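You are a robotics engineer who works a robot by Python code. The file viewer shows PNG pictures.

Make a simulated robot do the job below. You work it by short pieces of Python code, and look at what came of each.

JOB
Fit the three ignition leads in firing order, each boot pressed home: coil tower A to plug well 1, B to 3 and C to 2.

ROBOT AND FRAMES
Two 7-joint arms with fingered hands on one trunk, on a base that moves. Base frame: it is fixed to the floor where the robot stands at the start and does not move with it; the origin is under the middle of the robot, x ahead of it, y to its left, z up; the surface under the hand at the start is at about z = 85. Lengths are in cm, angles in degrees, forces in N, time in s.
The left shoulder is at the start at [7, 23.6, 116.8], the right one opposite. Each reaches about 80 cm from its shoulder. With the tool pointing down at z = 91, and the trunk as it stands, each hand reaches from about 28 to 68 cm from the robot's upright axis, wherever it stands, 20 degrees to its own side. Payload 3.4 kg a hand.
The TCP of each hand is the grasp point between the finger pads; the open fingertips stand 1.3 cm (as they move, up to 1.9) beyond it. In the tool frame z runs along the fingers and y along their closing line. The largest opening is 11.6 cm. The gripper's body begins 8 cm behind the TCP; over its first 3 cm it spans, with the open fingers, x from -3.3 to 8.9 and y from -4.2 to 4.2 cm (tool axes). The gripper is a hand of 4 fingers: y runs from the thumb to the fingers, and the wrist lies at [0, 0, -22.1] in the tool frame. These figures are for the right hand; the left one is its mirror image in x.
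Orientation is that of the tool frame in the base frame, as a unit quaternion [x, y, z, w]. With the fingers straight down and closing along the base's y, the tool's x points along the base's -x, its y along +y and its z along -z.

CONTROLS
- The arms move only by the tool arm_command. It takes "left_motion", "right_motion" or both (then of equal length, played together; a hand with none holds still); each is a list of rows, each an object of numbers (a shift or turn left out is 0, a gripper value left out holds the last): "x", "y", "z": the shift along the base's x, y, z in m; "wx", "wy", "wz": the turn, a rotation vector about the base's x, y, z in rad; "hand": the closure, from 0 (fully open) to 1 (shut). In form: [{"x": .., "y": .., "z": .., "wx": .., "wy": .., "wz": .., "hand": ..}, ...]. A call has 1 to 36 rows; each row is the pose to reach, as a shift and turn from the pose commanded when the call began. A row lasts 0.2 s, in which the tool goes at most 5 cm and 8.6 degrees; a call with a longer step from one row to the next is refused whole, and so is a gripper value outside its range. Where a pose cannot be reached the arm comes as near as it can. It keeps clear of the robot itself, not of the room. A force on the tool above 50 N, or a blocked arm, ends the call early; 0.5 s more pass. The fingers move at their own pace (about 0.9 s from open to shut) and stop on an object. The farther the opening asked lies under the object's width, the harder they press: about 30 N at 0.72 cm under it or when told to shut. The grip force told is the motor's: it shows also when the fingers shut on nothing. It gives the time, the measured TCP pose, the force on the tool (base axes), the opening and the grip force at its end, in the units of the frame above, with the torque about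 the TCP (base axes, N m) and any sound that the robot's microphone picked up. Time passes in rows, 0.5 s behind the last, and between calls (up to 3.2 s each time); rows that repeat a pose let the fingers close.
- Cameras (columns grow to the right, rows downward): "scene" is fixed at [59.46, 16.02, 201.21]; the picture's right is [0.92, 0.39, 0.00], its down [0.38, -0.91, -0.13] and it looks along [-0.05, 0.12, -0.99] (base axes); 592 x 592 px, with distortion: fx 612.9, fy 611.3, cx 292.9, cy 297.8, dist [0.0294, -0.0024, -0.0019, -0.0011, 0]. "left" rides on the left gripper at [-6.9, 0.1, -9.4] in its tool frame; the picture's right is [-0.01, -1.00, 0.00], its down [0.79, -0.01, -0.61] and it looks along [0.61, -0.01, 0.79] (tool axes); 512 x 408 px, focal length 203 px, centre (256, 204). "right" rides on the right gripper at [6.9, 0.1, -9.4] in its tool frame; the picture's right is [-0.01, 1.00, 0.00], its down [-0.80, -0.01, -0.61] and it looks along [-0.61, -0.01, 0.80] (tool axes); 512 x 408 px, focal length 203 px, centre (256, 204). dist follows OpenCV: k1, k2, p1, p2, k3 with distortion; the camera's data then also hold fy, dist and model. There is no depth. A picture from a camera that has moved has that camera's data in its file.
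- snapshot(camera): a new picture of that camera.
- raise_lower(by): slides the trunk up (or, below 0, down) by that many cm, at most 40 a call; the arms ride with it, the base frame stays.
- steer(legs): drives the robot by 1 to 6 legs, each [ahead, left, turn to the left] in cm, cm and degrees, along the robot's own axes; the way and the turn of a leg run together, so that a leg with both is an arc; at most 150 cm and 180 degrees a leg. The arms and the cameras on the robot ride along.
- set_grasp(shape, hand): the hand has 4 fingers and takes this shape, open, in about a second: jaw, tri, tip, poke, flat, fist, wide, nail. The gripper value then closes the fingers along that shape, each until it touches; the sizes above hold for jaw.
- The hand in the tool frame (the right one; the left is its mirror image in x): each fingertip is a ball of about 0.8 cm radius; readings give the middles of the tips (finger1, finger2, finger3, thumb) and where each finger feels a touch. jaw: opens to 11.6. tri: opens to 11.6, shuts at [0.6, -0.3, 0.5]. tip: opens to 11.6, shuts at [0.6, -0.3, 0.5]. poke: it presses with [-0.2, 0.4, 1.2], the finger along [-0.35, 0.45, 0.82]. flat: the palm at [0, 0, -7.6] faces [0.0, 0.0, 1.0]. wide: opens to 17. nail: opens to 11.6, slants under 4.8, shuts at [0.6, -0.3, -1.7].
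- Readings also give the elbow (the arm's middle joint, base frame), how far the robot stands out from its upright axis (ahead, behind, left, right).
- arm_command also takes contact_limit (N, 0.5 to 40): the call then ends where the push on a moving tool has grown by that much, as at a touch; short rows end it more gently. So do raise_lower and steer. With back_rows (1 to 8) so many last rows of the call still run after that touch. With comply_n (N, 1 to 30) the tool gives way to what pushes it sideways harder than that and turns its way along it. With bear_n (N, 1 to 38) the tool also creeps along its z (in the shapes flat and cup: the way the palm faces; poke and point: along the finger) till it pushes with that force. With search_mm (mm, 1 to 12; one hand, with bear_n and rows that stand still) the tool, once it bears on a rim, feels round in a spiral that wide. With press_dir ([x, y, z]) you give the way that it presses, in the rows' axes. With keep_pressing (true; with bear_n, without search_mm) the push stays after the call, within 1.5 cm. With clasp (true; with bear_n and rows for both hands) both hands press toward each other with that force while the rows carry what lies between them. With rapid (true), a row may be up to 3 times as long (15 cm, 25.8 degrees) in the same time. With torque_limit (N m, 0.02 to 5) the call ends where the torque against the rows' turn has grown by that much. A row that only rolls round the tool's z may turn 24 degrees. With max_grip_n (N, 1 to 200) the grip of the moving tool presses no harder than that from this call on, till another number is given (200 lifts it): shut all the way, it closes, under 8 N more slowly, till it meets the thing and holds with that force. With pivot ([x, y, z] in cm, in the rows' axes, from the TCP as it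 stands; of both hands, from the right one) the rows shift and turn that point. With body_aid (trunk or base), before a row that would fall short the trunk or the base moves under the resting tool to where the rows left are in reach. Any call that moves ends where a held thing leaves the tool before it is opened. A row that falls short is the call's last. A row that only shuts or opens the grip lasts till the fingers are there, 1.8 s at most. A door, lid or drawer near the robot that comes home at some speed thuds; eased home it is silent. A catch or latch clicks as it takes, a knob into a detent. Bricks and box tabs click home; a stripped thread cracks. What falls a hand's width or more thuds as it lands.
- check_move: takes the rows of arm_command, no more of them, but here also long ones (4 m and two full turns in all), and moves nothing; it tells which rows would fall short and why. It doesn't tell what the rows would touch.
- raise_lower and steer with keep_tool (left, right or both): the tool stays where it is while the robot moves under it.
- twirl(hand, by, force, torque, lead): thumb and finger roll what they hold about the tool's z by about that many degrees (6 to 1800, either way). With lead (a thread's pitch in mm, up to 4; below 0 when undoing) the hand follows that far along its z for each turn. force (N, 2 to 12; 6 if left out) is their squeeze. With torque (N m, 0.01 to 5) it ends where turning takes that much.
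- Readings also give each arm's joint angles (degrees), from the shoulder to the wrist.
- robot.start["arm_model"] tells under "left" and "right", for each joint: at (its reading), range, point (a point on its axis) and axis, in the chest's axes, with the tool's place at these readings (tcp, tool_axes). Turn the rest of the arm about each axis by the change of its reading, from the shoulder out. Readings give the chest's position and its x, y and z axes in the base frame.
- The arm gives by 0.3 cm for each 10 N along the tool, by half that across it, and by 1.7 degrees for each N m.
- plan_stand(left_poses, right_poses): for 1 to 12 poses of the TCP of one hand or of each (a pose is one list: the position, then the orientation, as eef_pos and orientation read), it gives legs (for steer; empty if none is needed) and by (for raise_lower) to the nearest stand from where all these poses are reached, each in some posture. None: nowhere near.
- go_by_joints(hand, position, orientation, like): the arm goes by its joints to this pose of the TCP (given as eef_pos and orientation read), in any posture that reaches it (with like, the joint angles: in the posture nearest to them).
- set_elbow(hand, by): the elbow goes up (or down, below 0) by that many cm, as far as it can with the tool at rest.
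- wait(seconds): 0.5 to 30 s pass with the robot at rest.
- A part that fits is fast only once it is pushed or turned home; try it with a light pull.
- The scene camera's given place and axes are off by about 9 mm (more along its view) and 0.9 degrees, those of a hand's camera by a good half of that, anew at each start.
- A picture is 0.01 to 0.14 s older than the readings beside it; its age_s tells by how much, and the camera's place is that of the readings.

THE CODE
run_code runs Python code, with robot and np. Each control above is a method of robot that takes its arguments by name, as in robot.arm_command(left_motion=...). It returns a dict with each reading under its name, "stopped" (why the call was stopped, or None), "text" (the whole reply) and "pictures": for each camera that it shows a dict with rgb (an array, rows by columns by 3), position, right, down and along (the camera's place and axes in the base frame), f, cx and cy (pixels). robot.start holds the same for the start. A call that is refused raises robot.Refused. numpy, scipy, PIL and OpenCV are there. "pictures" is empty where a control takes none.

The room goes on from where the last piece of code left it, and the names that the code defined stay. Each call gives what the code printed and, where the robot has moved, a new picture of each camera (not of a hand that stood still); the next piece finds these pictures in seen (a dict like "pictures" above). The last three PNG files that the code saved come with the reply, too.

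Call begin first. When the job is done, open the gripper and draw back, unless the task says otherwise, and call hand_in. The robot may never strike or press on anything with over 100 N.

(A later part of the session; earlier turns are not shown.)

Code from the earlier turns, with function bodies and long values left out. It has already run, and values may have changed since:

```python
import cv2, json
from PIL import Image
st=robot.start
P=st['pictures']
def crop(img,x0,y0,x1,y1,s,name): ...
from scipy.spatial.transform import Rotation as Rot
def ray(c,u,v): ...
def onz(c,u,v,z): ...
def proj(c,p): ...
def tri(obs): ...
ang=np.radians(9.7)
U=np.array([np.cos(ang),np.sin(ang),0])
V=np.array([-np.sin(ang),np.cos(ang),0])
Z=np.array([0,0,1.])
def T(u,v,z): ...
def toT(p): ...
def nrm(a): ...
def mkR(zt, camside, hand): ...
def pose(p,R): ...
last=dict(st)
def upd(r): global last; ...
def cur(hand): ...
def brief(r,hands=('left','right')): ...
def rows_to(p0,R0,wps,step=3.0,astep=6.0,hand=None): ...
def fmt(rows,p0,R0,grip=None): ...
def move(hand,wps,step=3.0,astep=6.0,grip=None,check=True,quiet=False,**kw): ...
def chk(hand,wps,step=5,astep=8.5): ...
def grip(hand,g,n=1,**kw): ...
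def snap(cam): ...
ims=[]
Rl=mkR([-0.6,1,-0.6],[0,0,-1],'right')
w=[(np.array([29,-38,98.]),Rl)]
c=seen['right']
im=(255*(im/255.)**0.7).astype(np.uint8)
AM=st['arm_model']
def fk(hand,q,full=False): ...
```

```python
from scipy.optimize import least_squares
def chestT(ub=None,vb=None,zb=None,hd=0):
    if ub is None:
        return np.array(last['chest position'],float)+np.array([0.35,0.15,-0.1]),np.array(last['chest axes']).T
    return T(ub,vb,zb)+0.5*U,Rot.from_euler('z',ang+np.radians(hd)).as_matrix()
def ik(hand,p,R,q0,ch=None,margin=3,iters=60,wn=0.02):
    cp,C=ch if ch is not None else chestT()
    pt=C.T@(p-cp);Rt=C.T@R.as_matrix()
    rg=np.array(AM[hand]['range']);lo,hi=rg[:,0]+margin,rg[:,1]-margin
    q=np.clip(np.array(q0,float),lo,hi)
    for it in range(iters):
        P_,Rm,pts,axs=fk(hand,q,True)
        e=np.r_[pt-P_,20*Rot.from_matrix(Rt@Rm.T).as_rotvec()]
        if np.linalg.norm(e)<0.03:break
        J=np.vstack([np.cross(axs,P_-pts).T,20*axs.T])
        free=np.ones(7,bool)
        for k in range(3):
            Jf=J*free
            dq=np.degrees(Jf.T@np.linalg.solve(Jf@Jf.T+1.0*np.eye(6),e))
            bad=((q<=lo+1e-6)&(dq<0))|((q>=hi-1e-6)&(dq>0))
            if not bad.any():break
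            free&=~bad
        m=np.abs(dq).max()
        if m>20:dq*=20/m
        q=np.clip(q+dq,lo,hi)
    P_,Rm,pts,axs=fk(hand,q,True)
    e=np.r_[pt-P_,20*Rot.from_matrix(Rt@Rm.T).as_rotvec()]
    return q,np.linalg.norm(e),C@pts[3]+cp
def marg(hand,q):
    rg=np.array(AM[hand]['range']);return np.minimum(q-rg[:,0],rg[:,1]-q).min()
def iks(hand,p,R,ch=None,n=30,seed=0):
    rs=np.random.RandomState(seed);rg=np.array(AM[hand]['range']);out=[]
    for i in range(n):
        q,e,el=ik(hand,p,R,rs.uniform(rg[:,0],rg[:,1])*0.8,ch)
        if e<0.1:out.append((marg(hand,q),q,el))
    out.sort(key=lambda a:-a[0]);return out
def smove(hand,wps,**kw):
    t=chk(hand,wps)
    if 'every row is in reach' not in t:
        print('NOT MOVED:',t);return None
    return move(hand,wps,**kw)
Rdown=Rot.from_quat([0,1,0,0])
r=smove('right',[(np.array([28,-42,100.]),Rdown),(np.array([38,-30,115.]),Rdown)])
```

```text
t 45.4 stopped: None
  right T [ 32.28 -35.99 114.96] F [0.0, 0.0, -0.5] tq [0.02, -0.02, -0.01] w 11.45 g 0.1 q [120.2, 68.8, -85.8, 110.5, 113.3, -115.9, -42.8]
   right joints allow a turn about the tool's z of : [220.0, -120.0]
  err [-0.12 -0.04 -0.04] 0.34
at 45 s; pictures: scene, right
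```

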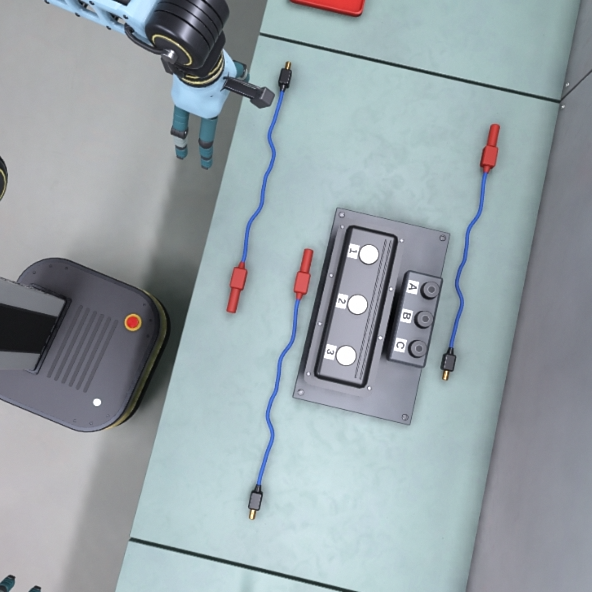

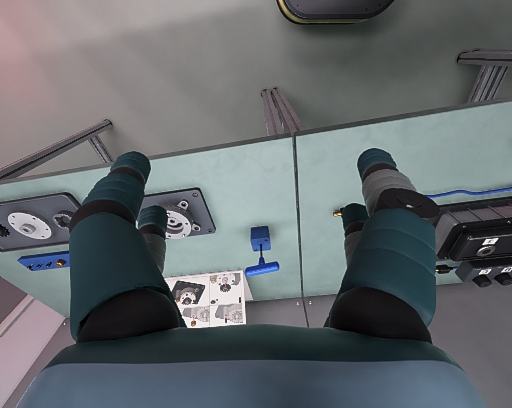

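```python
r=upd(robot.steer(legs=[[11.7,22.6,0],[0,0,9.8]]))
brief(r);print(r['robot x, y, heading'],toT(np.array(r['chest position'])))
def hdir(a): a=np.radians(a); return np.cos(a)*U+np.sin(a)*V
def Rins(hand,a,pitch=0): 
    return mkR(hdir(a)*np.cos(np.radians(pitch))-Z*np.sin(np.radians(pitch)),Z,hand)
def Rpick(hand,d): return mkR(-Z,-np.array(d),hand)
tests=[('right','A',T(81.7,26.1,99),[Rins('right',a) for a in(0,30,50)]),
('right','B',T(81.7,20.7,99),[Rins('right',a) for a in(0,30,50)]),
('right','C',T(81.7,15.3,99),[Rins('right',a) for a in(50,70,90)]),
('left','1',T(69.6,29.8,98),[Rins('left',a) for a in(0,-40,-80)]),
('left','3',T(69.6,11.4,98),[Rins('left',a) for a in(0,-20,-40)]),
('left','2',T(69.6,20.6,98),[Rins('left',a) for a in(0,-20,-40)]),
('right','L2b',T(59.8,-15,86.3),[Rpick('right',-V)]),
('left','L2r',T(59,21,86.3),[Rpick('left',V)]),
('left','L3r',T(89,53.6,86.3),[Rpick('left',V)]),
]
for ub in (15,25):
  for hand,nm,p,Rs in tests:
    o=[]
    for R in Rs:
        s=iks(hand,p,R,chestT(ub,20.6,116),n=10)
        o.append((round(s[0][0]),s[0][1].round(),toT(s[0][2]).round()) if s else None)
    print(ub,hand,nm);[print('    ',x) for x in o]
```

```text
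t 48.3 stopped: None
  left T [ 51.35  64.87 118.46] F [-0.7, -0.9, -0.4] tq [0.02, 0.0, -0.03] w 11.58 g 0.1 q [11.7, 128.9, 1.1, 94.8, -50.2, 99.4, -85.5]
  right T [ 53.39 -10.01 115.05] F [0.9, 0.5, -0.4] tq [0.03, -0.01, 0.02] w 11.45 g 0.1 q [120.1, 68.8, -85.7, 110.6, 113.3, -115.8, -42.8]
[11.82, 22.14, 10.2] [ 15.55  20.01 116.41]
15 right A
     (11, array([ 33., -12., -44.,  71., 116.,  48., -17.]), array([38.,  5., 95.]))
     (16, array([ 25.,  -7., -25.,  82.,  13., -18.,  82.]), array([36.,  2., 93.]))
     (42, array([  63.,   24.,  -80.,   73., -122.,   -8.,  -81.]), array([ 46., -12., 105.]))
15 right B
     (11, array([ 23., -12., -31.,  82., 116.,  38., -29.]), array([35.,  4., 93.]))
     (20, array([  94.,   22., -127.,   88.,  144.,   46.,   52.]), array([ 48., -11., 116.]))
     (32, array([  65.,   32.,  -83.,   77., -132.,  -12.,  -67.]), array([ 45., -15., 106.]))
15 right C
     (27, array([ 44.,  32., -51.,  78., 137., -18.,   5.]), array([ 41., -16., 100.]))
     (36, array([ 47.,  13., -20.,  51., 111., -63.,   4.]), array([ 44.,  -8., 100.]))
     None
15 left 1
     (25, array([ -5.,   3., -29., 119., 125.,  37., -41.]), array([22., 44., 89.]))
     (28, array([  -1.,   19.,  -10.,  116., -112.,   30., -135.]), array([24., 52., 90.]))
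     (19, array([ 70.,  52., -94.,  81.,   8.,  52., 153.]), array([ 40.,  64., 109.]))
15 left 3
     (18, array([ 56.,   1., -91.,  90., 146.,  90.,   2.]), array([ 45.,  42., 101.]))
     (25, array([ 15.,   2., -51., 102., -50., -40., 147.]), array([31., 43., 90.]))
     (26, array([ 10.,   3., -36., 105.,  12., -21.,  87.]), array([30., 44., 90.]))
15 left 2
     (13, array([ -2., -10., -38., 107., -72., -40., 145.]), array([24., 37., 89.]))
     (23, array([ 10.,  16., -43., 115., 141.,  35., -37.]), array([29., 50., 90.]))
     (29, array([   2.,    7.,  -21.,  113., -135.,   28., -124.]), array([26., 46., 89.]))
15 right L2b
     (24, array([  86.,   72.,  -99.,  104.,  -94.,   78., -148.]), array([ 33., -28., 115.]))
15 left L2r
     (27, array([ 104.,   11., -120.,   93.,  -75.,   63., -105.]), array([ 49.,  47., 122.]))
15 left L3r
     None
25 right A
     (16, array([ 58.,   8., -90.,  94., 148.,  87.,   2.]), array([ 56.,  -4., 101.]))
     (20, array([  7.,  -3., -31., 106.,  -3., -24.,  93.]), array([38., -0., 89.]))
     (38, array([  80.,   34., -109.,  101.,  122.,   30.,   48.]), array([ 56., -16., 111.]))
25 right B
     (10, array([  1., -13., -36., 104., -69., -39., 142.]), array([35.,  5., 90.]))
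     (17, array([  94.,   31., -126.,  112.,  147.,   60.,   39.]), array([ 57., -15., 116.]))
     (39, array([  32.,   37.,  -50.,  105., -125.,    7.,  -98.]), array([ 46., -18.,  97.]))
25 right C
     (34, array([ 33.,  48., -52., 107., 130.,  -4.,  14.]), array([ 45., -22., 100.]))
     (31, array([ 75.,  50., -99.,  89.,  24.,  35., 141.]), array([ 51., -22., 110.]))
     (17, array([  91.,   31., -130.,   62.,   36.,   70.,  144.]), array([ 57., -15., 115.]))
25 left 1
     (9, array([-23.,  10., -37., 135., 109.,  40., -33.]), array([24., 47., 90.]))
     (8, array([ -23.,   25.,   -8.,  136., -114.,   22., -133.]), array([25., 55., 92.]))
     (25, array([ 62.,  69., -90., 108.,   7.,  42., 147.]), array([ 43.,  68., 110.]))
25 left 3
     (12, array([ -4., -11., -60., 103., -86., -60., 155.]), array([32., 36., 90.]))
     (21, array([-10.,  -2., -52., 117., 117.,  35., -42.]), array([29., 41., 89.]))
     (22, array([ -9.,   3., -40., 122.,   0., -23.,  86.]), array([30., 44., 89.]))
25 left 2
     (16, array([-22.,  -7., -47., 121., -86., -40., 149.]), array([24., 39., 90.]))
     (13, array([ -8.,  19., -47., 131., 128.,  38., -36.]), array([31., 51., 90.]))
     (12, array([ -18.,   10.,  -24.,  132., -145.,   26., -121.]), array([26., 48., 89.]))
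25 right L2b
     (17, array([  78.,   91.,  -94.,  127.,  -99.,   78., -143.]), array([ 34., -31., 115.]))
25 left L2r
     (27, array([ 109.,   13., -120.,  115.,  -82.,   60.,  -85.]), array([ 58.,  48., 123.]))
25 left L3r
     (9, array([ 77.,  12., -29.,  11.,  31., -87.,  -7.]), array([ 59.,  49., 112.]))
at 48 s; pictures: scene, right, left
```

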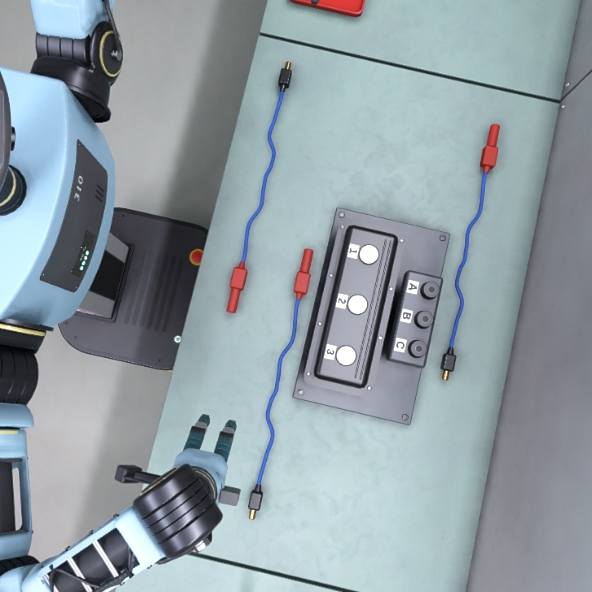

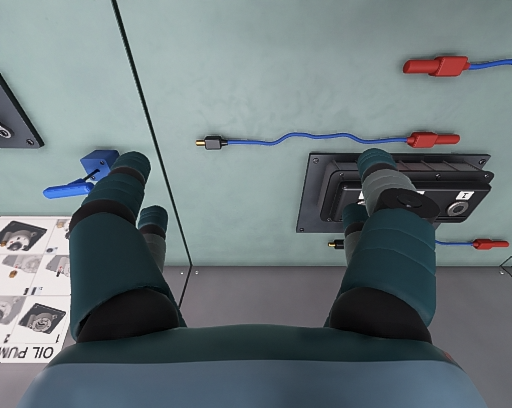

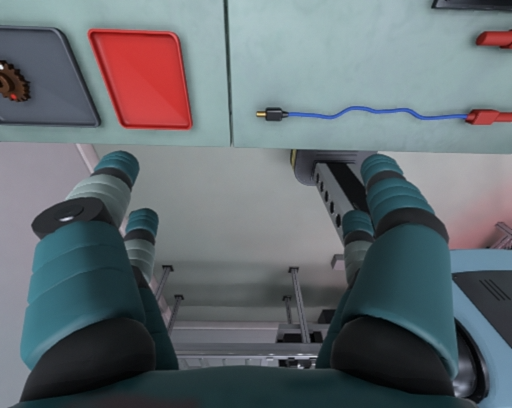

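```python
def Rtilt(hand,a,tilt):
    # fingers lean by tilt from straight down toward heading a; camera on the upper/front side
    t=np.radians(tilt);h=hdir(a)
    return mkR(h*np.sin(t)-Z*np.cos(t),h*np.cos(t)+Z*np.sin(t),hand)
w1=[(T(56,-8,110),Rtilt('right',120,10)),(T(60,3,108),Rtilt('right',60,40)),(T(66,14,106),Rtilt('right',20,55))]
print(chk('right',w1))
w2=[(T(56,-8,110),Rtilt('right',-100,0)),(T(60,3,108),Rtilt('right',-20,30)),(T(66,14,106),Rtilt('right',20,55))]
print(chk('right',w2))
for s in iks('right',T(66,14,106),Rtilt('right',20,55))[:12]: print(round(s[0]),s[1].round(),toT(s[2]))
```

```text
every row is in reach
right fingertips at the last pose, as now bent (base frame): [[67.3, 19.9, 107.1], [65.3, 18.8, 104.1], [58.8, 30.3, 104.1], [60.7, 31.3, 107.2]]
right hand would fall short: row 21, 22, 23 (row 21: joint 7 at its end (1 is at the shoulder); short by 1.9 cm and 9.0 degrees; another posture of the arm reaches the last pose; with body_aid the robot looks for a place from which the rows are in reach)
right fingertips at the last pose, as now bent (base frame): [[67.3, 19.9, 107.1], [65.3, 18.8, 104.1], [58.8, 30.3, 104.1], [60.7, 31.3, 107.2]]
12 [  80.   47.  -76.  132. -140.   76.  -23.] [ 43.27 -21.72 113.56]
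12 [ 47.  32. -44. 132.  27. -91. 134.] [ 42.   -16.25 101.28]
12 [ 123.   44. -117.  132. -133.   57.   -2.] [ 41.59 -20.64 126.87]
12 [  27.    4.  -26.  132.    6. -100.  104.] [37.45 -4.09 93.08]
12 [ 39.  23. -37. 132.  21. -95. 125.] [ 40.82 -12.79  97.72]
11 [ 89.  48. -84. 132.  42. -72. 161.] [ 43.16 -22.05 116.28]
10 [  45.   29.  -42.  132. -154.   92.  -48.] [ 41.71 -15.34 100.21]
6 [  40.   25.  -38.  132. -158.   94.  -54.] [ 41.03 -13.38  98.24]
6 [  18.  -17.  -20.  132.   -9. -100.   84.] [33.41  5.28 92.59]
5 [  39.   23.  -36.  132. -159.   95.  -56.] [ 40.75 -12.59  97.56]
4 [ 17. -19. -19. 132. -10. -99.  81.] [32.96  6.3  92.79]
4 [ 17. -19. -19. 132. -11. -99.  81.] [32.92  6.35 92.8 ]
at 48 s; pictures: scene
```

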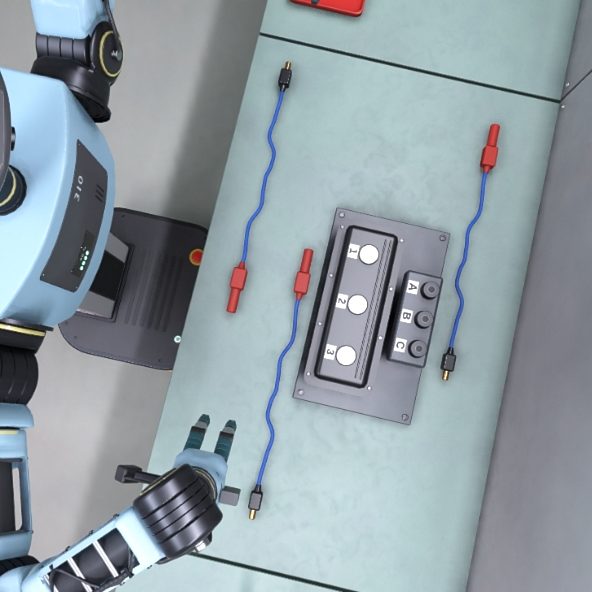

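```python
views=[]
def keep(hand,tag=''):
    c=dict(snap(hand));c['hand']=hand;c['tcp'],c['R']=cur(hand);c['tag']=tag
    views.append(c);return len(views)-1
def big(c,name,s=2.5,gam=0.75,box=None):
    im=c['rgb']
    if box: im=im[box[1]:box[3],box[0]:box[2]]
    im=cv2.resize(im,None,fx=s,fy=s,interpolation=cv2.INTER_CUBIC)
    im=(255*(im/255.)**gam).astype(np.uint8)
    Image.fromarray(im).save(name);return im
r=smove('right',w1[:2]);keep('right')
r=smove('right',w1[2:]);keep('right')
big(views[0],'a.png');big(views[1],'b.png')
```

```text
t 53.4 stopped: None
  right T [ 60.11   3.04 107.87] F [-0.2, -0.1, -0.4] tq [-0.02, 0.01, 0.01] w 11.45 g 0.1 q [111.3, 77.4, -96.1, 124.6, 111.0, -60.4, 76.6]
   right joints allow a turn about the tool's z of : [90.0, -250.0]
  err [ 0.1   0.05 -0.13] 0.22
t 55.7 stopped: None
  right T [ 65.92  14.22 105.84] F [0.7, 0.3, 0.1] tq [0.03, 0.0, -0.01] w 11.45 g 0.1 q [104.8, 47.5, -99.9, 132.4, 44.0, -65.5, 169.3]
   right joints allow a turn about the tool's z of : [80.0, -360.0]
  err [-0.12  0.2  -0.16] 0.18
at 56 s; pictures: scene, right, a.png, b.png
```

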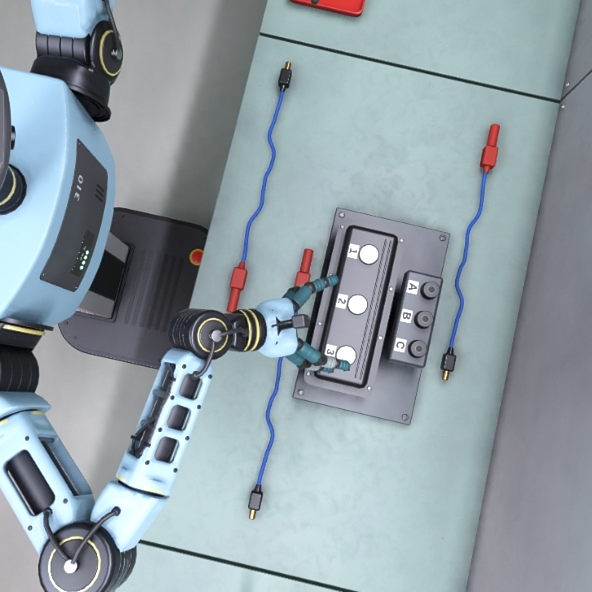

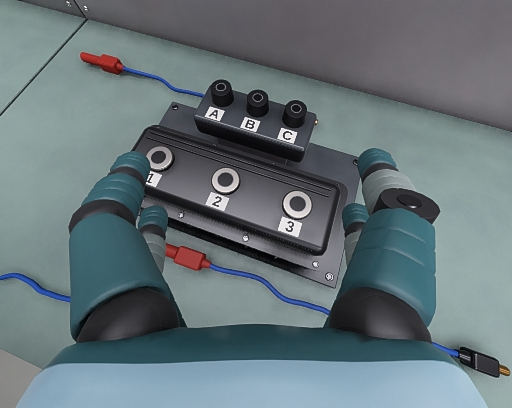

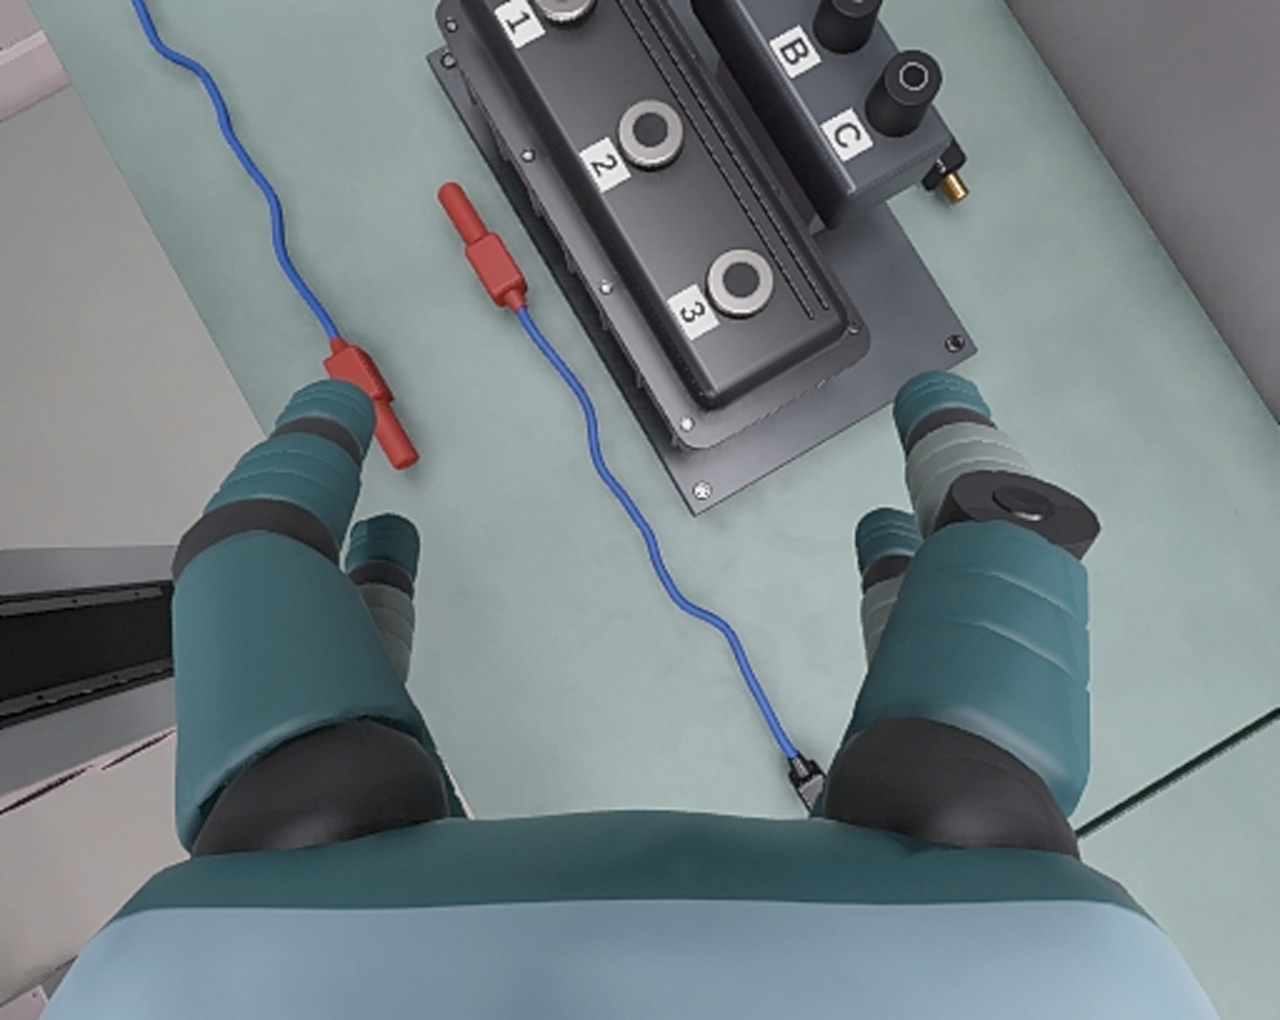

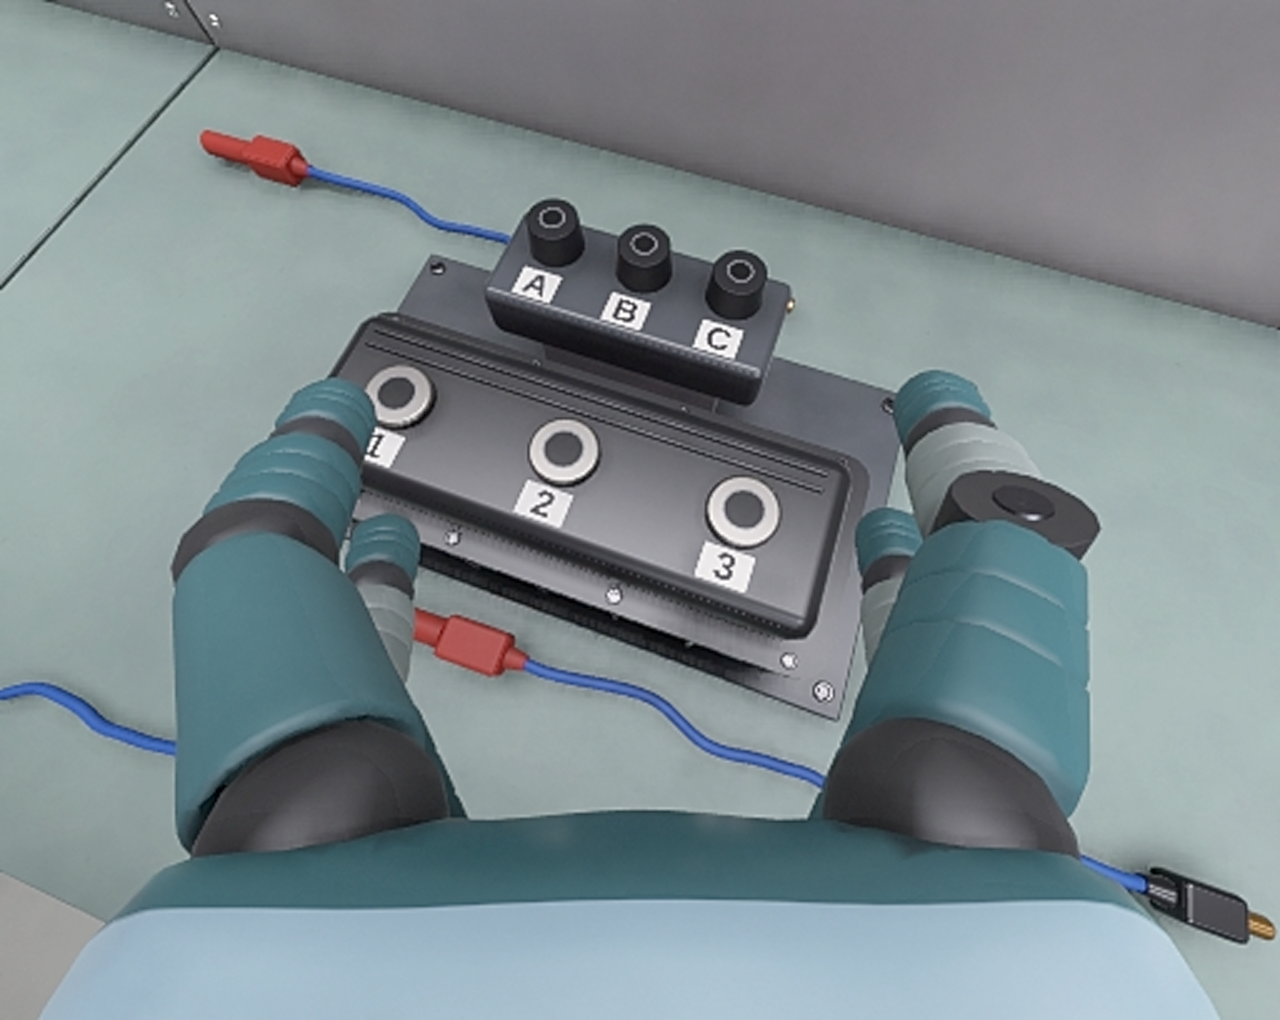

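```python
for p,R in [(T(76,19,104),Rtilt('right',35,60)),(T(76,17,104),Rtilt('right',90,55)),(T(74,22,106),Rtilt('right',130,25)),(T(72,18,106),Rtilt('right',175,0))]:
    r=smove('right',[(p,R)])
    if r: keep('right')
Image.fromarray(np.vstack([np.hstack([views[2]['rgb'],views[3]['rgb']]),np.hstack([views[4]['rgb'],views[-1]['rgb']])])).save('a.png')
print(len(views))
```

```text
t 57.1 stopped: None
  right T [ 76.    18.72 104.25] F [0.1, 0.0, -0.1] tq [-0.02, -0.02, 0.03] w 11.45 g 0.0 q [95.1, 39.6, -98.7, 106.3, 44.5, -37.9, 147.7]
   right joints allow a turn about the tool's z of : [90.0, -360.0]
  err [ 0.05 -0.27  0.25] 0.37
t 60.2 stopped: None
  right T [ 75.95  17.   103.94] F [-0.3, 0.5, -0.5] tq [-0.01, -0.03, 0.0] w 11.45 g 0.1 q [85.5, 27.4, -81.4, 57.1, 133.6, -68.6, 20.5]
   right joints allow a turn about the tool's z of : [160.0, -200.0]
  err [-0.05 -0.01 -0.06] 0.4
NOT MOVED: right hand would fall short: row 4, 5, 6 (row 4: the arm is stretched; short by 0.5 cm and 5.0 degrees; no clear posture reaches the last pose from here; it does with the base 10.0 cm ahead and 0.0 to the left; it does with the tool turned by [21.0, -18.0, -13.0] degrees about the base axes; with body_aid the robot looks for a place from which the rows are in reach)
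right fingertips at the last pose, as now bent (base frame): [[72.1, 40.4, 106.3], [74.7, 38.2, 104.8], [66.2, 28.1, 104.8], [63.6, 30.3, 106.4]]
t 64.2 stopped: None
  right T [ 72.02  18.16 106.01] F [0.7, 0.1, 0.0] tq [-0.02, -0.02, 0.01] w 11.45 g 0.1 q [105.9, 2.5, -96.3, 48.6, 105.4, -96.2, -38.9]
   right joints allow a turn about the tool's z of : [210.0, -130.0]
  err [-0.01  0.16  0.01] 0.28
5
at 64 s; pictures: scene, right, a.png
```

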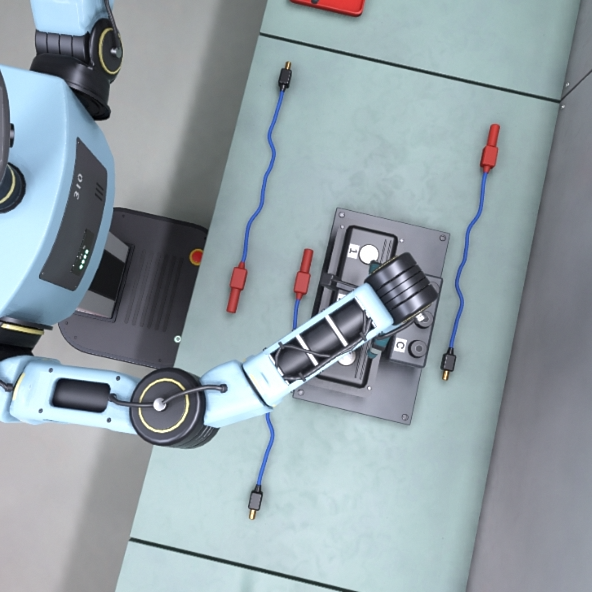

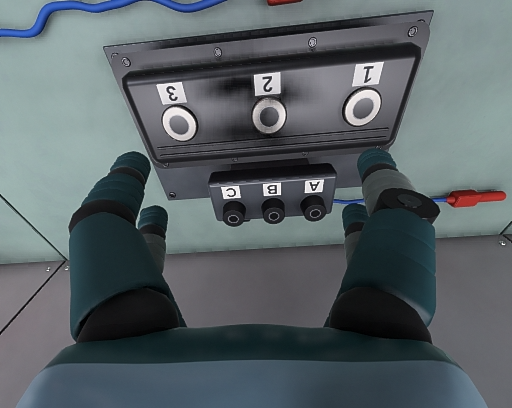

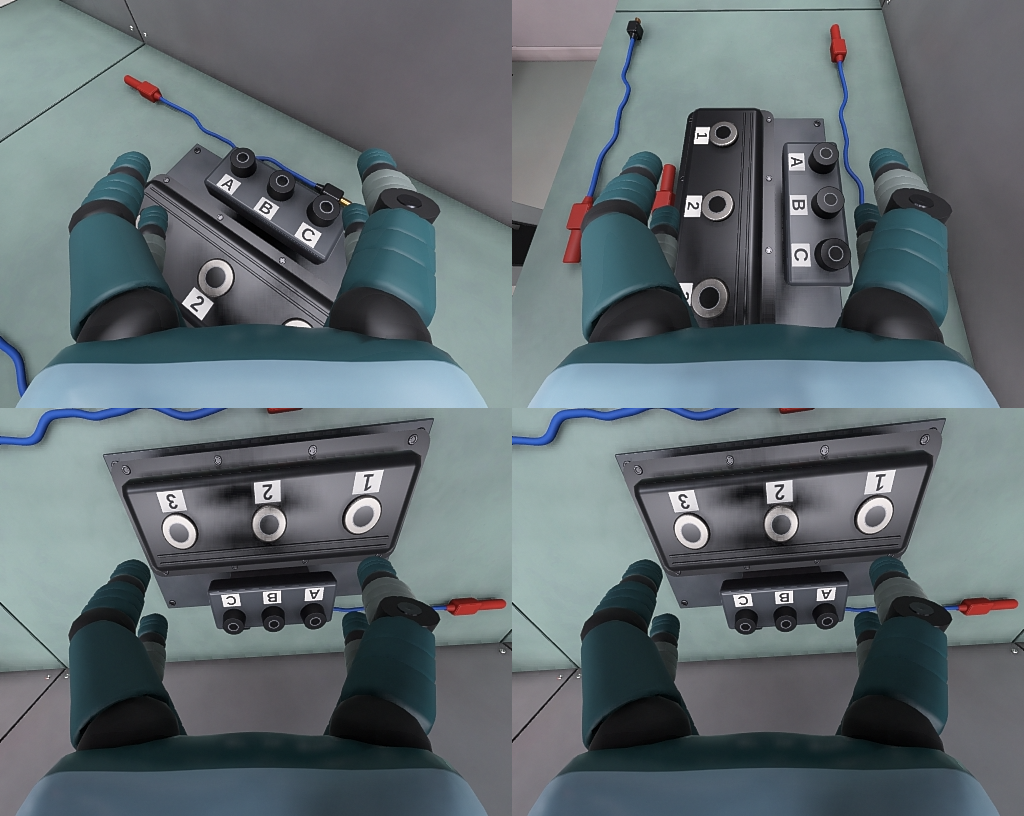

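```python
from scipy.ndimage import map_coordinates
def projN(c,Ps):
    q=np.array(Ps,float)-c['position']
    X=np.c_[q@c['right'],q@c['down'],q@c['along']]
    fy=c.get('fy',c['f'])
    if c.get('dist') is not None:
        K=np.array([[c['f'],0,c['cx']],[0,fy,c['cy']],[0,0,1.]])
        return cv2.projectPoints(X,np.zeros(3),np.zeros(3),K,np.array(c['dist']))[0][:,0]
    return np.c_[c['cx']+c['f']*X[:,0]/X[:,2],c['cy']+fy*X[:,1]/X[:,2]]
th=np.linspace(0,2*np.pi,48,endpoint=False);CIR=np.c_[np.cos(th),np.sin(th),0*th]
def ringfit(c,uv,z,kind):
    g=c['rgb'].astype(float).mean(2)
    p=onz(c,uv[0],uv[1],z);best=(-1e9,)
    samp=lambda P_,o:map_coordinates(g,[P_[:,1]+o[1],P_[:,0]+o[0]],order=1)
    o0=np.zeros(2)
    for span,stp in[(3,0.5),(0.5,0.1)]:
        for rr in (np.arange(0.75,1.1,0.04) if kind=='w' else np.arange(0.42,0.68,0.03)):
            a,b,m=projN(c,p+CIR*(rr-0.12)),projN(c,p+CIR*(rr+0.12)),projN(c,p+CIR*rr)
            for dx in np.arange(-span,span+.01,stp):
                for dy in np.arange(-span,span+.01,stp):
                    o=o0+[dx,dy]
                    s=(samp(b,o)-samp(a,o)).mean() if kind=='w' else samp(m,o).mean()
                    if s>best[0]:best=(s,o,rr)
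        o0=best[1]
    return np.array(uv)+best[1],best[2],best[0]
init={0:dict(w2=(260,53),w3=(296,112.5),C=(365,30)),
1:dict(w1=(159,158),w2=(225,180),w3=(297,204.5),A=(221,87),B=(257.5,97.5),C=(296,108.5)),
2:dict(w2=(215,276),A=(242,158),B=(281,181),C=(326,208)),
3:dict(w1=(212,132),w2=(205,205),w3=(197,297),A=(315,153),B=(320,199),C=(325,254)),
4:dict(w1=(363,106),w2=(269,115),w3=(179,123),A=(315,213),B=(274,216),C=(234,218))}
obs=[]
for i,d in init.items():
    for n,uv in d.items():
        k='w' if n[0]=='w' else 't'
        q,rr,s=ringfit(views[i],uv,94 if k=='w' else 96,k)
        obs.append((i,n,q));print(i,n,q,round(rr,2),round(s))
cal={'right':np.zeros(6),'left':np.zeros(6)}
def cc(c,k=None):
    if 'hand' not in c: return c
    k=cal[c['hand']] if k is None else k
    M=np.c_[c['right'],c['down'],c['along']]
    M2=M@Rot.from_rotvec(np.radians(k[3:])).as_matrix()
    d=dict(c);d['position']=c['position']+M@k[:3];d['right'],d['down'],d['along']=M2.T
    return d
names=['w1','w2','w3','A','B','C']
X0=np.array([tri([(views[i],*q) for i,m,q in obs if m==n])[0] for n in names])
print([toT(x) for x in X0])
def res(x):
    k=x[:6];X=x[6:].reshape(-1,3)
    return np.r_[np.concatenate([proj(cc(views[i],k),X[names.index(n)])-q for i,n,q in obs]),k[:3]/0.4*0.5,k[3:]/0.4*0.5]
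s=least_squares(res,np.r_[np.zeros(6),X0.ravel()])
print(s.x[:6],np.sqrt((s.fun[:-6]**2).mean()));print(np.array([toT(x) for x in s.x[6:].reshape(-1,3)]))
print(s.fun[:-6].reshape(-1,2).T)
```

```text
0 w2 [259.7  51.4] 0.95 98
0 w3 [295.9 111.5] 0.95 113
0 C [364.9  30. ] 0.63 107
1 w1 [158.  156.7] 0.95 110
1 w2 [224.9 179. ] 0.95 128
1 w3 [297.1 203.3] 0.95 135
1 A [220.5  86.5] 0.6 102
1 B [257.2  97.1] 0.63 96
1 C [295.8 107.9] 0.63 100
2 w2 [215.1 276.7] 0.99 107
2 A [242.4 157.1] 0.63 119
2 B [281.9 180.3] 0.63 126
2 C [326.  206.5] 0.63 140
3 w1 [210.9 131.9] 0.87 106
3 w2 [204.8 203.8] 0.91 115
3 w3 [196.6 297.3] 0.87 105
3 A [313.6 152.8] 0.63 135
3 B [318.1 198.8] 0.63 128
3 C [323.3 252.9] 0.63 121
4 w1 [362.7 108.3] 0.95 112
4 w2 [269.1 116.4] 0.95 100
4 w3 [178.7 124.8] 0.95 111
4 A [314.9 213.2] 0.63 100
4 B [273.5 215.7] 0.6 98
4 C [232.9 218.6] 0.63 108
[array([70.57, 28.37, 94.98]), array([70.57, 19.75, 94.59]), array([70.43, 10.73, 94.71]), array([81.82, 24.59, 96.56]), array([81.82, 19.6 , 96.51]), array([81.93, 14.54, 96.23])]
[ 0.14  0.24 -0.25  0.06  0.29  0.03] 0.21554241559864296
[[70.72 28.8  94.35]
 [70.66 19.66 94.38]
 [70.6  10.51 94.42]
 [82.32 24.77 96.01]
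 [82.3  19.58 95.99]
 [82.24 14.34 96.07]]
[[-0.16 -0.28 -0.32  0.14  0.16  0.42  0.    0.19  0.25 -0.31 -0.16 -0.3  -0.32  0.06 -0.07 -0.06  0.25  0.23  0.2  -0.05 -0.2   0.24 -0.11  0.17
   0.16]
 [ 0.29  0.02  0.02 -0.02 -0.05 -0.2  -0.22 -0.31 -0.48 -0.16  0.32  0.46  0.27 -0.18 -0.12  0.04 -0.1   0.06  0.25 -0.11  0.25 -0.07 -0.15 -0.
   0.  ]]
at 64 s; pictures: none, as the robot has not moved
```

```python
cal['right']=s.x[:6].copy();SO=dict(zip(names,s.x[6:].reshape(-1,3)))
r=smove('right',[(T(64,0,106),Rtilt('right',130,0)),(T(60.5,-17,94),Rpick('right',-V))])
if r: iRb=keep('right')
for w in ([(T(56,55,112),Rtilt('left',-60,10)),(T(68,34,105),Rtilt('left',-70,50))],):
    print(chk('left',w))
    r=smove('left',w)
    if r: keep('left')
```

```text
t 68.0 stopped: None
  right T [ 60.44 -17.09  93.94] F [0.1, 1.5, 0.0] tq [-0.01, -0.01, 0.02] w 11.45 g 0.1 q [106.1, 74.7, -110.3, 104.1, 93.1, -83.9, 28.4]
   right joints allow a turn about the tool's z of : [140.0, -200.0]
  err [-0.04 -0.1  -0.06] 0.49
every row is in reach
left fingertips at the last pose, as now bent (base frame): [[67.6, 46.8, 106.1], [66.4, 49.0, 103.2], [54.9, 42.4, 103.2], [56.2, 40.3, 106.2]]
t 73.3 stopped: None
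  left T [ 67.87  34.01 105.07] F [0.2, 0.5, 0.4] tq [0.01, 0.03, 0.0] w 11.58 g 0.0 q [-49.6, 123.4, 43.6, 104.5, -28.8, 37.9, -149.2]
   left joints allow a turn about the tool's z of : [30.0, -360.0]
  err [-0.13 -0.01  0.07] 0.16
at 73 s; pictures: scene, right, left
```

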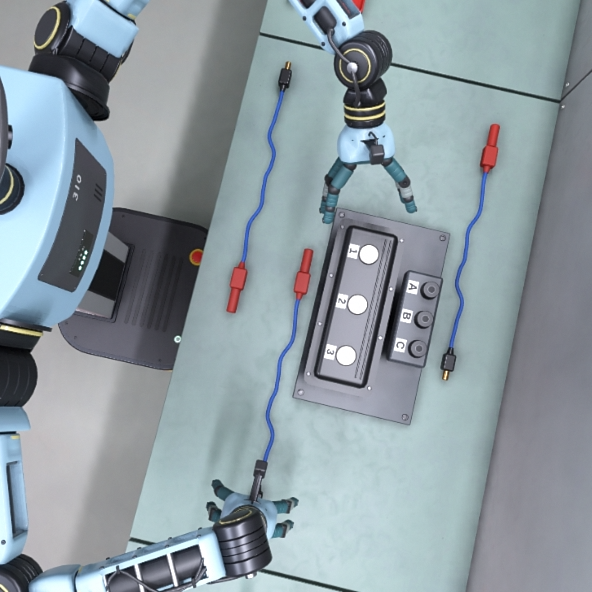

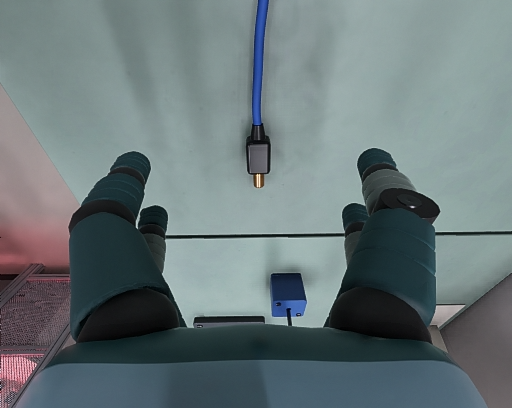

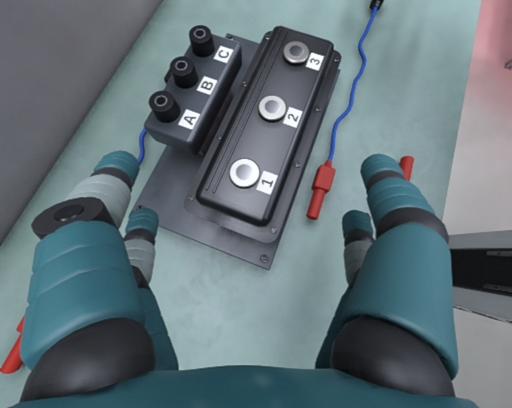

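```python
iL=[len(views)-1]
for p,R in [(T(72,24,103),Rtilt('left',-45,60)),(T(72,22,104),Rtilt('left',-110,35)),(T(70,22,105),Rtilt('left',-170,0)),(T(59.8,20,95),Rpick('left',V))]:
    r=smove('left',[(p,R)])
    if r: iL.append(keep('left'))
print(iL)
L=[views[i]['rgb'] for i in iL[1:]]
while len(L)<4:L.append(L[-1])
Image.fromarray(np.vstack([np.hstack(L[:2]),np.hstack(L[2:4])])).save('a.png')
big(views[iRb],'b.png',8,0.6,(216,100,306,200))
```

```text
t 75.1 stopped: None
  left T [ 71.93  23.93 102.93] F [0.0, 0.2, 0.0] tq [0.02, -0.01, 0.01] w 11.58 g 0.0 q [-50.3, 145.6, 37.8, 113.6, 1.6, -10.7, -152.0]
   left joints allow a turn about the tool's z of : [30.0, -360.0]
  err [-0.06 -0.08 -0.07] 0.28
NOT MOVED: left hand would fall short: row 6, 7, 8, 9 (row 6: joint 1, 2 at its end (1 is at the shoulder); short by 0.3 cm and 6.0 degrees; another posture of the arm reaches the last pose; with body_aid the robot looks for a place from which the rows are in reach)
left fingertips at the last pose, as now bent (base frame): [[73.4, 30.9, 104.7], [74.0, 34.0, 102.5], [61.0, 36.3, 102.5], [60.4, 33.3, 104.7]]
NOT MOVED: left hand would fall short: row 8, 9, 10, 11, 12, 13, 14, 15, 16 (row 8: joint 1, 2 at its end (1 is at the shoulder); short by 0.2 cm and 6.0 degrees; another posture of the arm reaches the last pose; with body_aid the robot looks for a place from which the rows are in reach)
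left fingertips at the last pose, as now bent (base frame): [[65.7, 26.7, 104.5], [69.3, 28.0, 104.5], [64.8, 40.4, 104.5], [61.3, 39.1, 104.5]]
NOT MOVED: left hand would fall short: row 1, 2, 3, 4, 5, 6, 7, 8, 9 (row 1: joint 2, 7 at its end (1 is at the shoulder); short by 0.4 cm and 3.0 degrees; another posture of the arm reaches the last pose; with body_aid the robot looks for a place from which the rows are in reach)
left fingertips at the last pose, as now bent (base frame): [[62.4, 29.1, 94.5], [61.7, 32.9, 94.5], [48.7, 30.6, 94.5], [49.4, 26.9, 94.5]]
[6, 7]
at 75 s; pictures: scene, left, a.png, b.png
```

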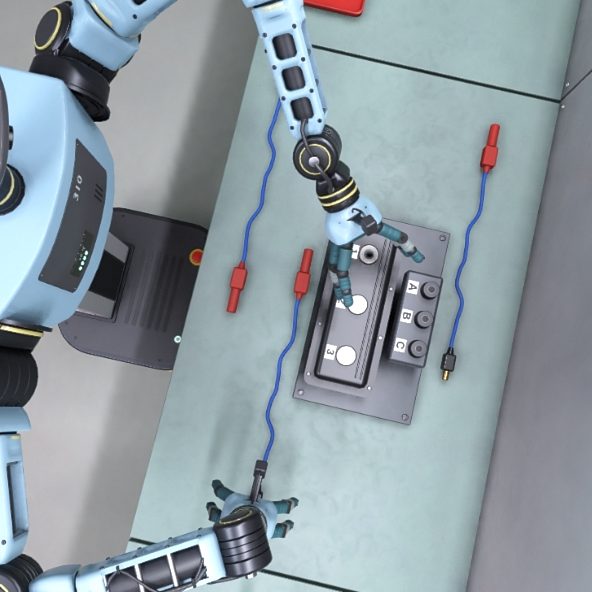

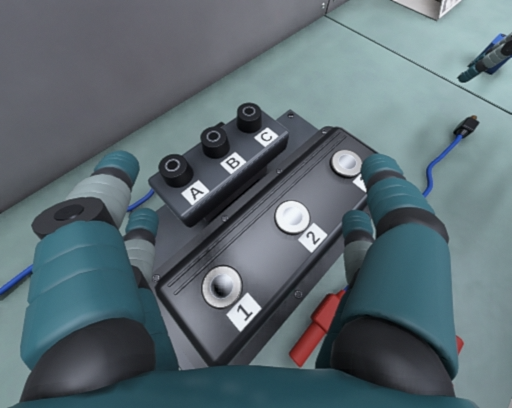

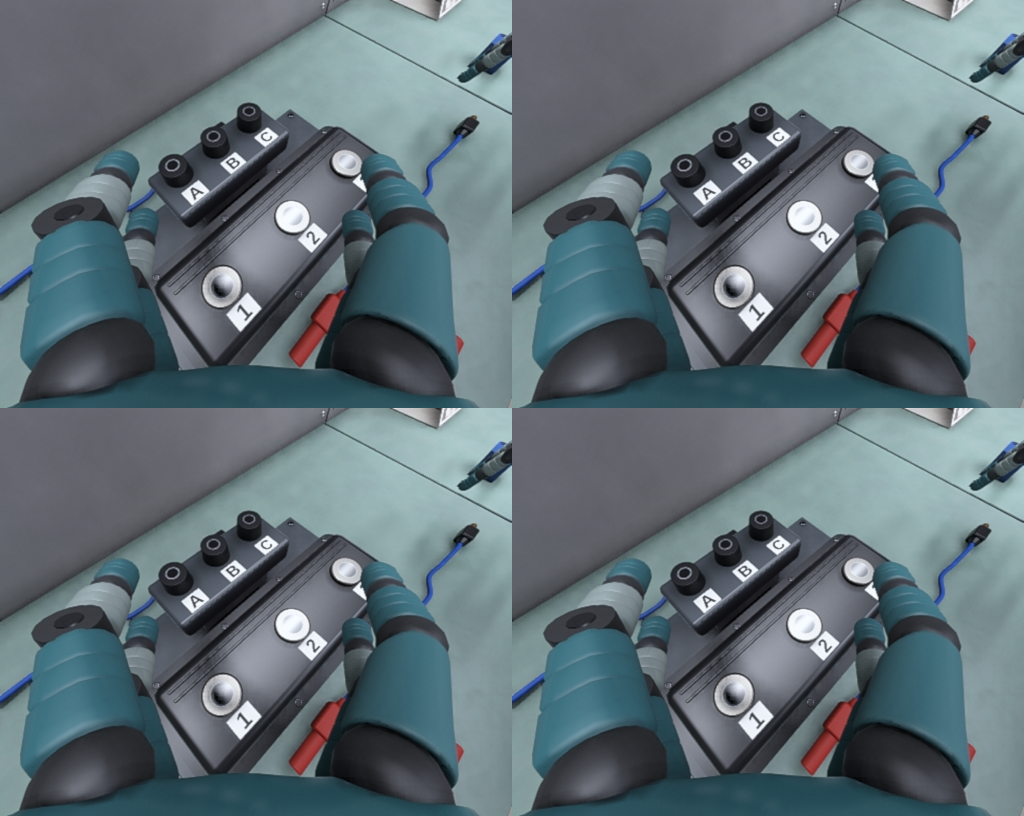

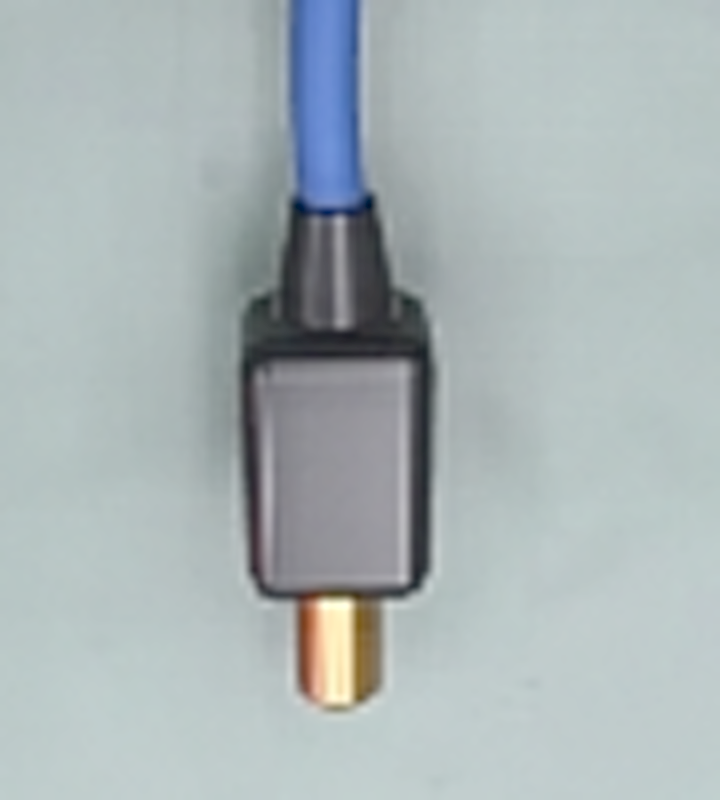

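```python
def ringfit2(c,uv,z,rr,kind,span=4):
    g=c['rgb'].astype(float).mean(2)
    p=onz(c,uv[0],uv[1],z);best=(-1e9,)
    samp=lambda P_,o:map_coordinates(g,[P_[:,1]+o[1],P_[:,0]+o[0]],order=1)
    o0=np.zeros(2)
    for span,stp in[(span,0.5),(0.5,0.1)]:
        for r_ in rr:
            a,b,m=projN(c,p+CIR*(r_-0.15)),projN(c,p+CIR*(r_+0.15)),projN(c,p+CIR*r_)
            for dx in np.arange(-span,span+.01,stp):
                for dy in np.arange(-span,span+.01,stp):
                    o=o0+[dx,dy]
                    s=(samp(a,o)-samp(b,o)).mean() if kind=='o' else samp(m,o).mean()
                    if s>best[0]:best=(s,o,r_)
        o0=best[1]
    return np.array(uv)+best[1],best[2],best[0]
initL={6:dict(w1=(244,173),w2=(272,108),w3=(296,51),A=(160,100),B=(179,65),C=(199,33)),
7:dict(w1=(222,286),w2=(293,216),w3=(347,162),A=(173,164),B=(212,136),C=(249,111))}
obsL=[]
for i,d in initL.items():
    for n,uv in d.items():
        if n[0]=='w':q,rr,s_=ringfit2(views[i],uv,94.4,np.arange(1.5,1.9,0.05),'o',2)
        else:q,rr,s_=ringfit2(views[i],uv,96,[0.6,0.63],'t',2)
        obsL.append((i,n,q));print(i,n,q,round(rr,2),round(s_),proj(views[i],SO[n]))
def resL(k): return np.r_[np.concatenate([proj(cc(views[i],k),SO[n])-q for i,n,q in obsL]),k/0.4*0.4]
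s2=least_squares(resL,np.zeros(6));print(s2.x,s2.fun[:-6]);cal['left']=s2.x.copy()
# scene camera
S=dict(P['scene']);S['hand']='scene';cal['scene']=np.zeros(6)
sp=dict(w1=(395,257),w2=(350,457),w3=(304,661),A=(646,398),B=(622,516),C=(596,635))
so=[(SO[n],np.array([270+(u+.5)/4-.5,190+(v+.5)/4-.5])) for n,(u,v) in sp.items()]
def resS(k): return np.r_[np.concatenate([proj(cc(S,k),p)-q for p,q in so]),k/0.7*0.3]
s3=least_squares(resS,np.zeros(6));print(s3.x,s3.fun[:-6]);cal['scene']=s3.x.copy()
for n,(u,v) in dict(L1pin=(288.5,62),L1blk=(285.5,78),L1red=(238.5,278),L1tip=(231,312),L2tip=(308.5,249),L2red=(302,283),L2blk=(256,500),L2pin=(252,519),L3tip=(495.5,125),L3red=(489,157),L3blk=(448.5,362),L3pin=(445,380)).items():
    print(n,toT(onz(cc(S),u,v,86)))
# table height from plate corner and seam corner
print('corner',tri([(cc(views[0]),694/2.5,515/2.5),(cc(views[1]),838/2.5,718/2.5),(cc(views[4]),103,46)]))
print('pin L2',tri([(cc(views[iRb]),216+340/8,100+700/8),(cc(views[1]),1272/2.5,929/2.5)]))
print('tip L2',tri([(cc(views[0]),448/2.5,190/2.5),(cc(views[7]),297,358),(cc(views[6]),312,216)]))
```

```text
6 w1 [243.9 172.1] 1.65 148 [247.14 173.  ]
6 w2 [271.8 107. ] 1.7 134 [274.1  108.19]
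6 w3 [295.5  51.6] 1.7 82 [297.38  52.35]
6 A [160.5 100.3] 0.63 110 [165.18 103.29]
6 B [180.8  64.9] 0.63 108 [184.58  68.61]
6 C [199.2  32.9] 0.63 106 [202.5   35.98]
7 w1 [221.5 285.8] 1.65 133 [225.03 284.34]
7 w2 [292.  216.1] 1.65 153 [293.66 215.85]
7 w3 [346.5 162.2] 1.7 126 [347.5 162.2]
7 A [172.  164.7] 0.63 124 [176.7  166.83]
7 B [212.9 135.7] 0.63 109 [215.96 138.43]
7 C [248.5 110.7] 0.63 100 [250.82 112.86]
[-0.1   0.21  0.48  0.44  1.   -0.23] [ 0.5  -0.05  0.21 -0.22  0.06 -0.39  0.12 -0.2   0.11  0.37  0.31 -0.18 -0.26  0.27 -0.13 -0.38 -0.4  -0.42 -0.06  0.17 -0.23  0.65 -0.07  0.24]
[ 0.36  0.41  0.89 -0.46  0.38  0.14] [ 0.27 -0.15  0.18  0.07  0.09  0.3  -0.09  0.05 -0.27 -0.13 -0.15 -0.13]
L1pin [48.08 64.42 86.  ]
L1blk [48.24 61.1  86.  ]
L1red [48.5  20.57 86.  ]
L1tip [48.64 13.98 86.  ]
L2tip [60.12 28.97 86.  ]
L2red [60.37 22.33 86.  ]
L2blk [ 61.1  -18.17  86.  ]
L2pin [ 61.16 -21.53  86.  ]
L3tip [90.04 60.92 86.  ]
L3red [90.04 54.35 86.  ]
L3blk [90.16 13.94 86.  ]
L3pin [90.17 10.54 86.  ]
corner (array([62.3 , 11.82, 85.72]), [0.02, 0.08, 0.08])
pin L2 (array([ 63.78, -11.  ,  86.04]), [0.02, 0.02])
tip L2 (array([54.56, 38.32, 86.21]), [0.05, 0.14, 0.1])
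at 75 s; pictures: none, as the robot has not moved
```

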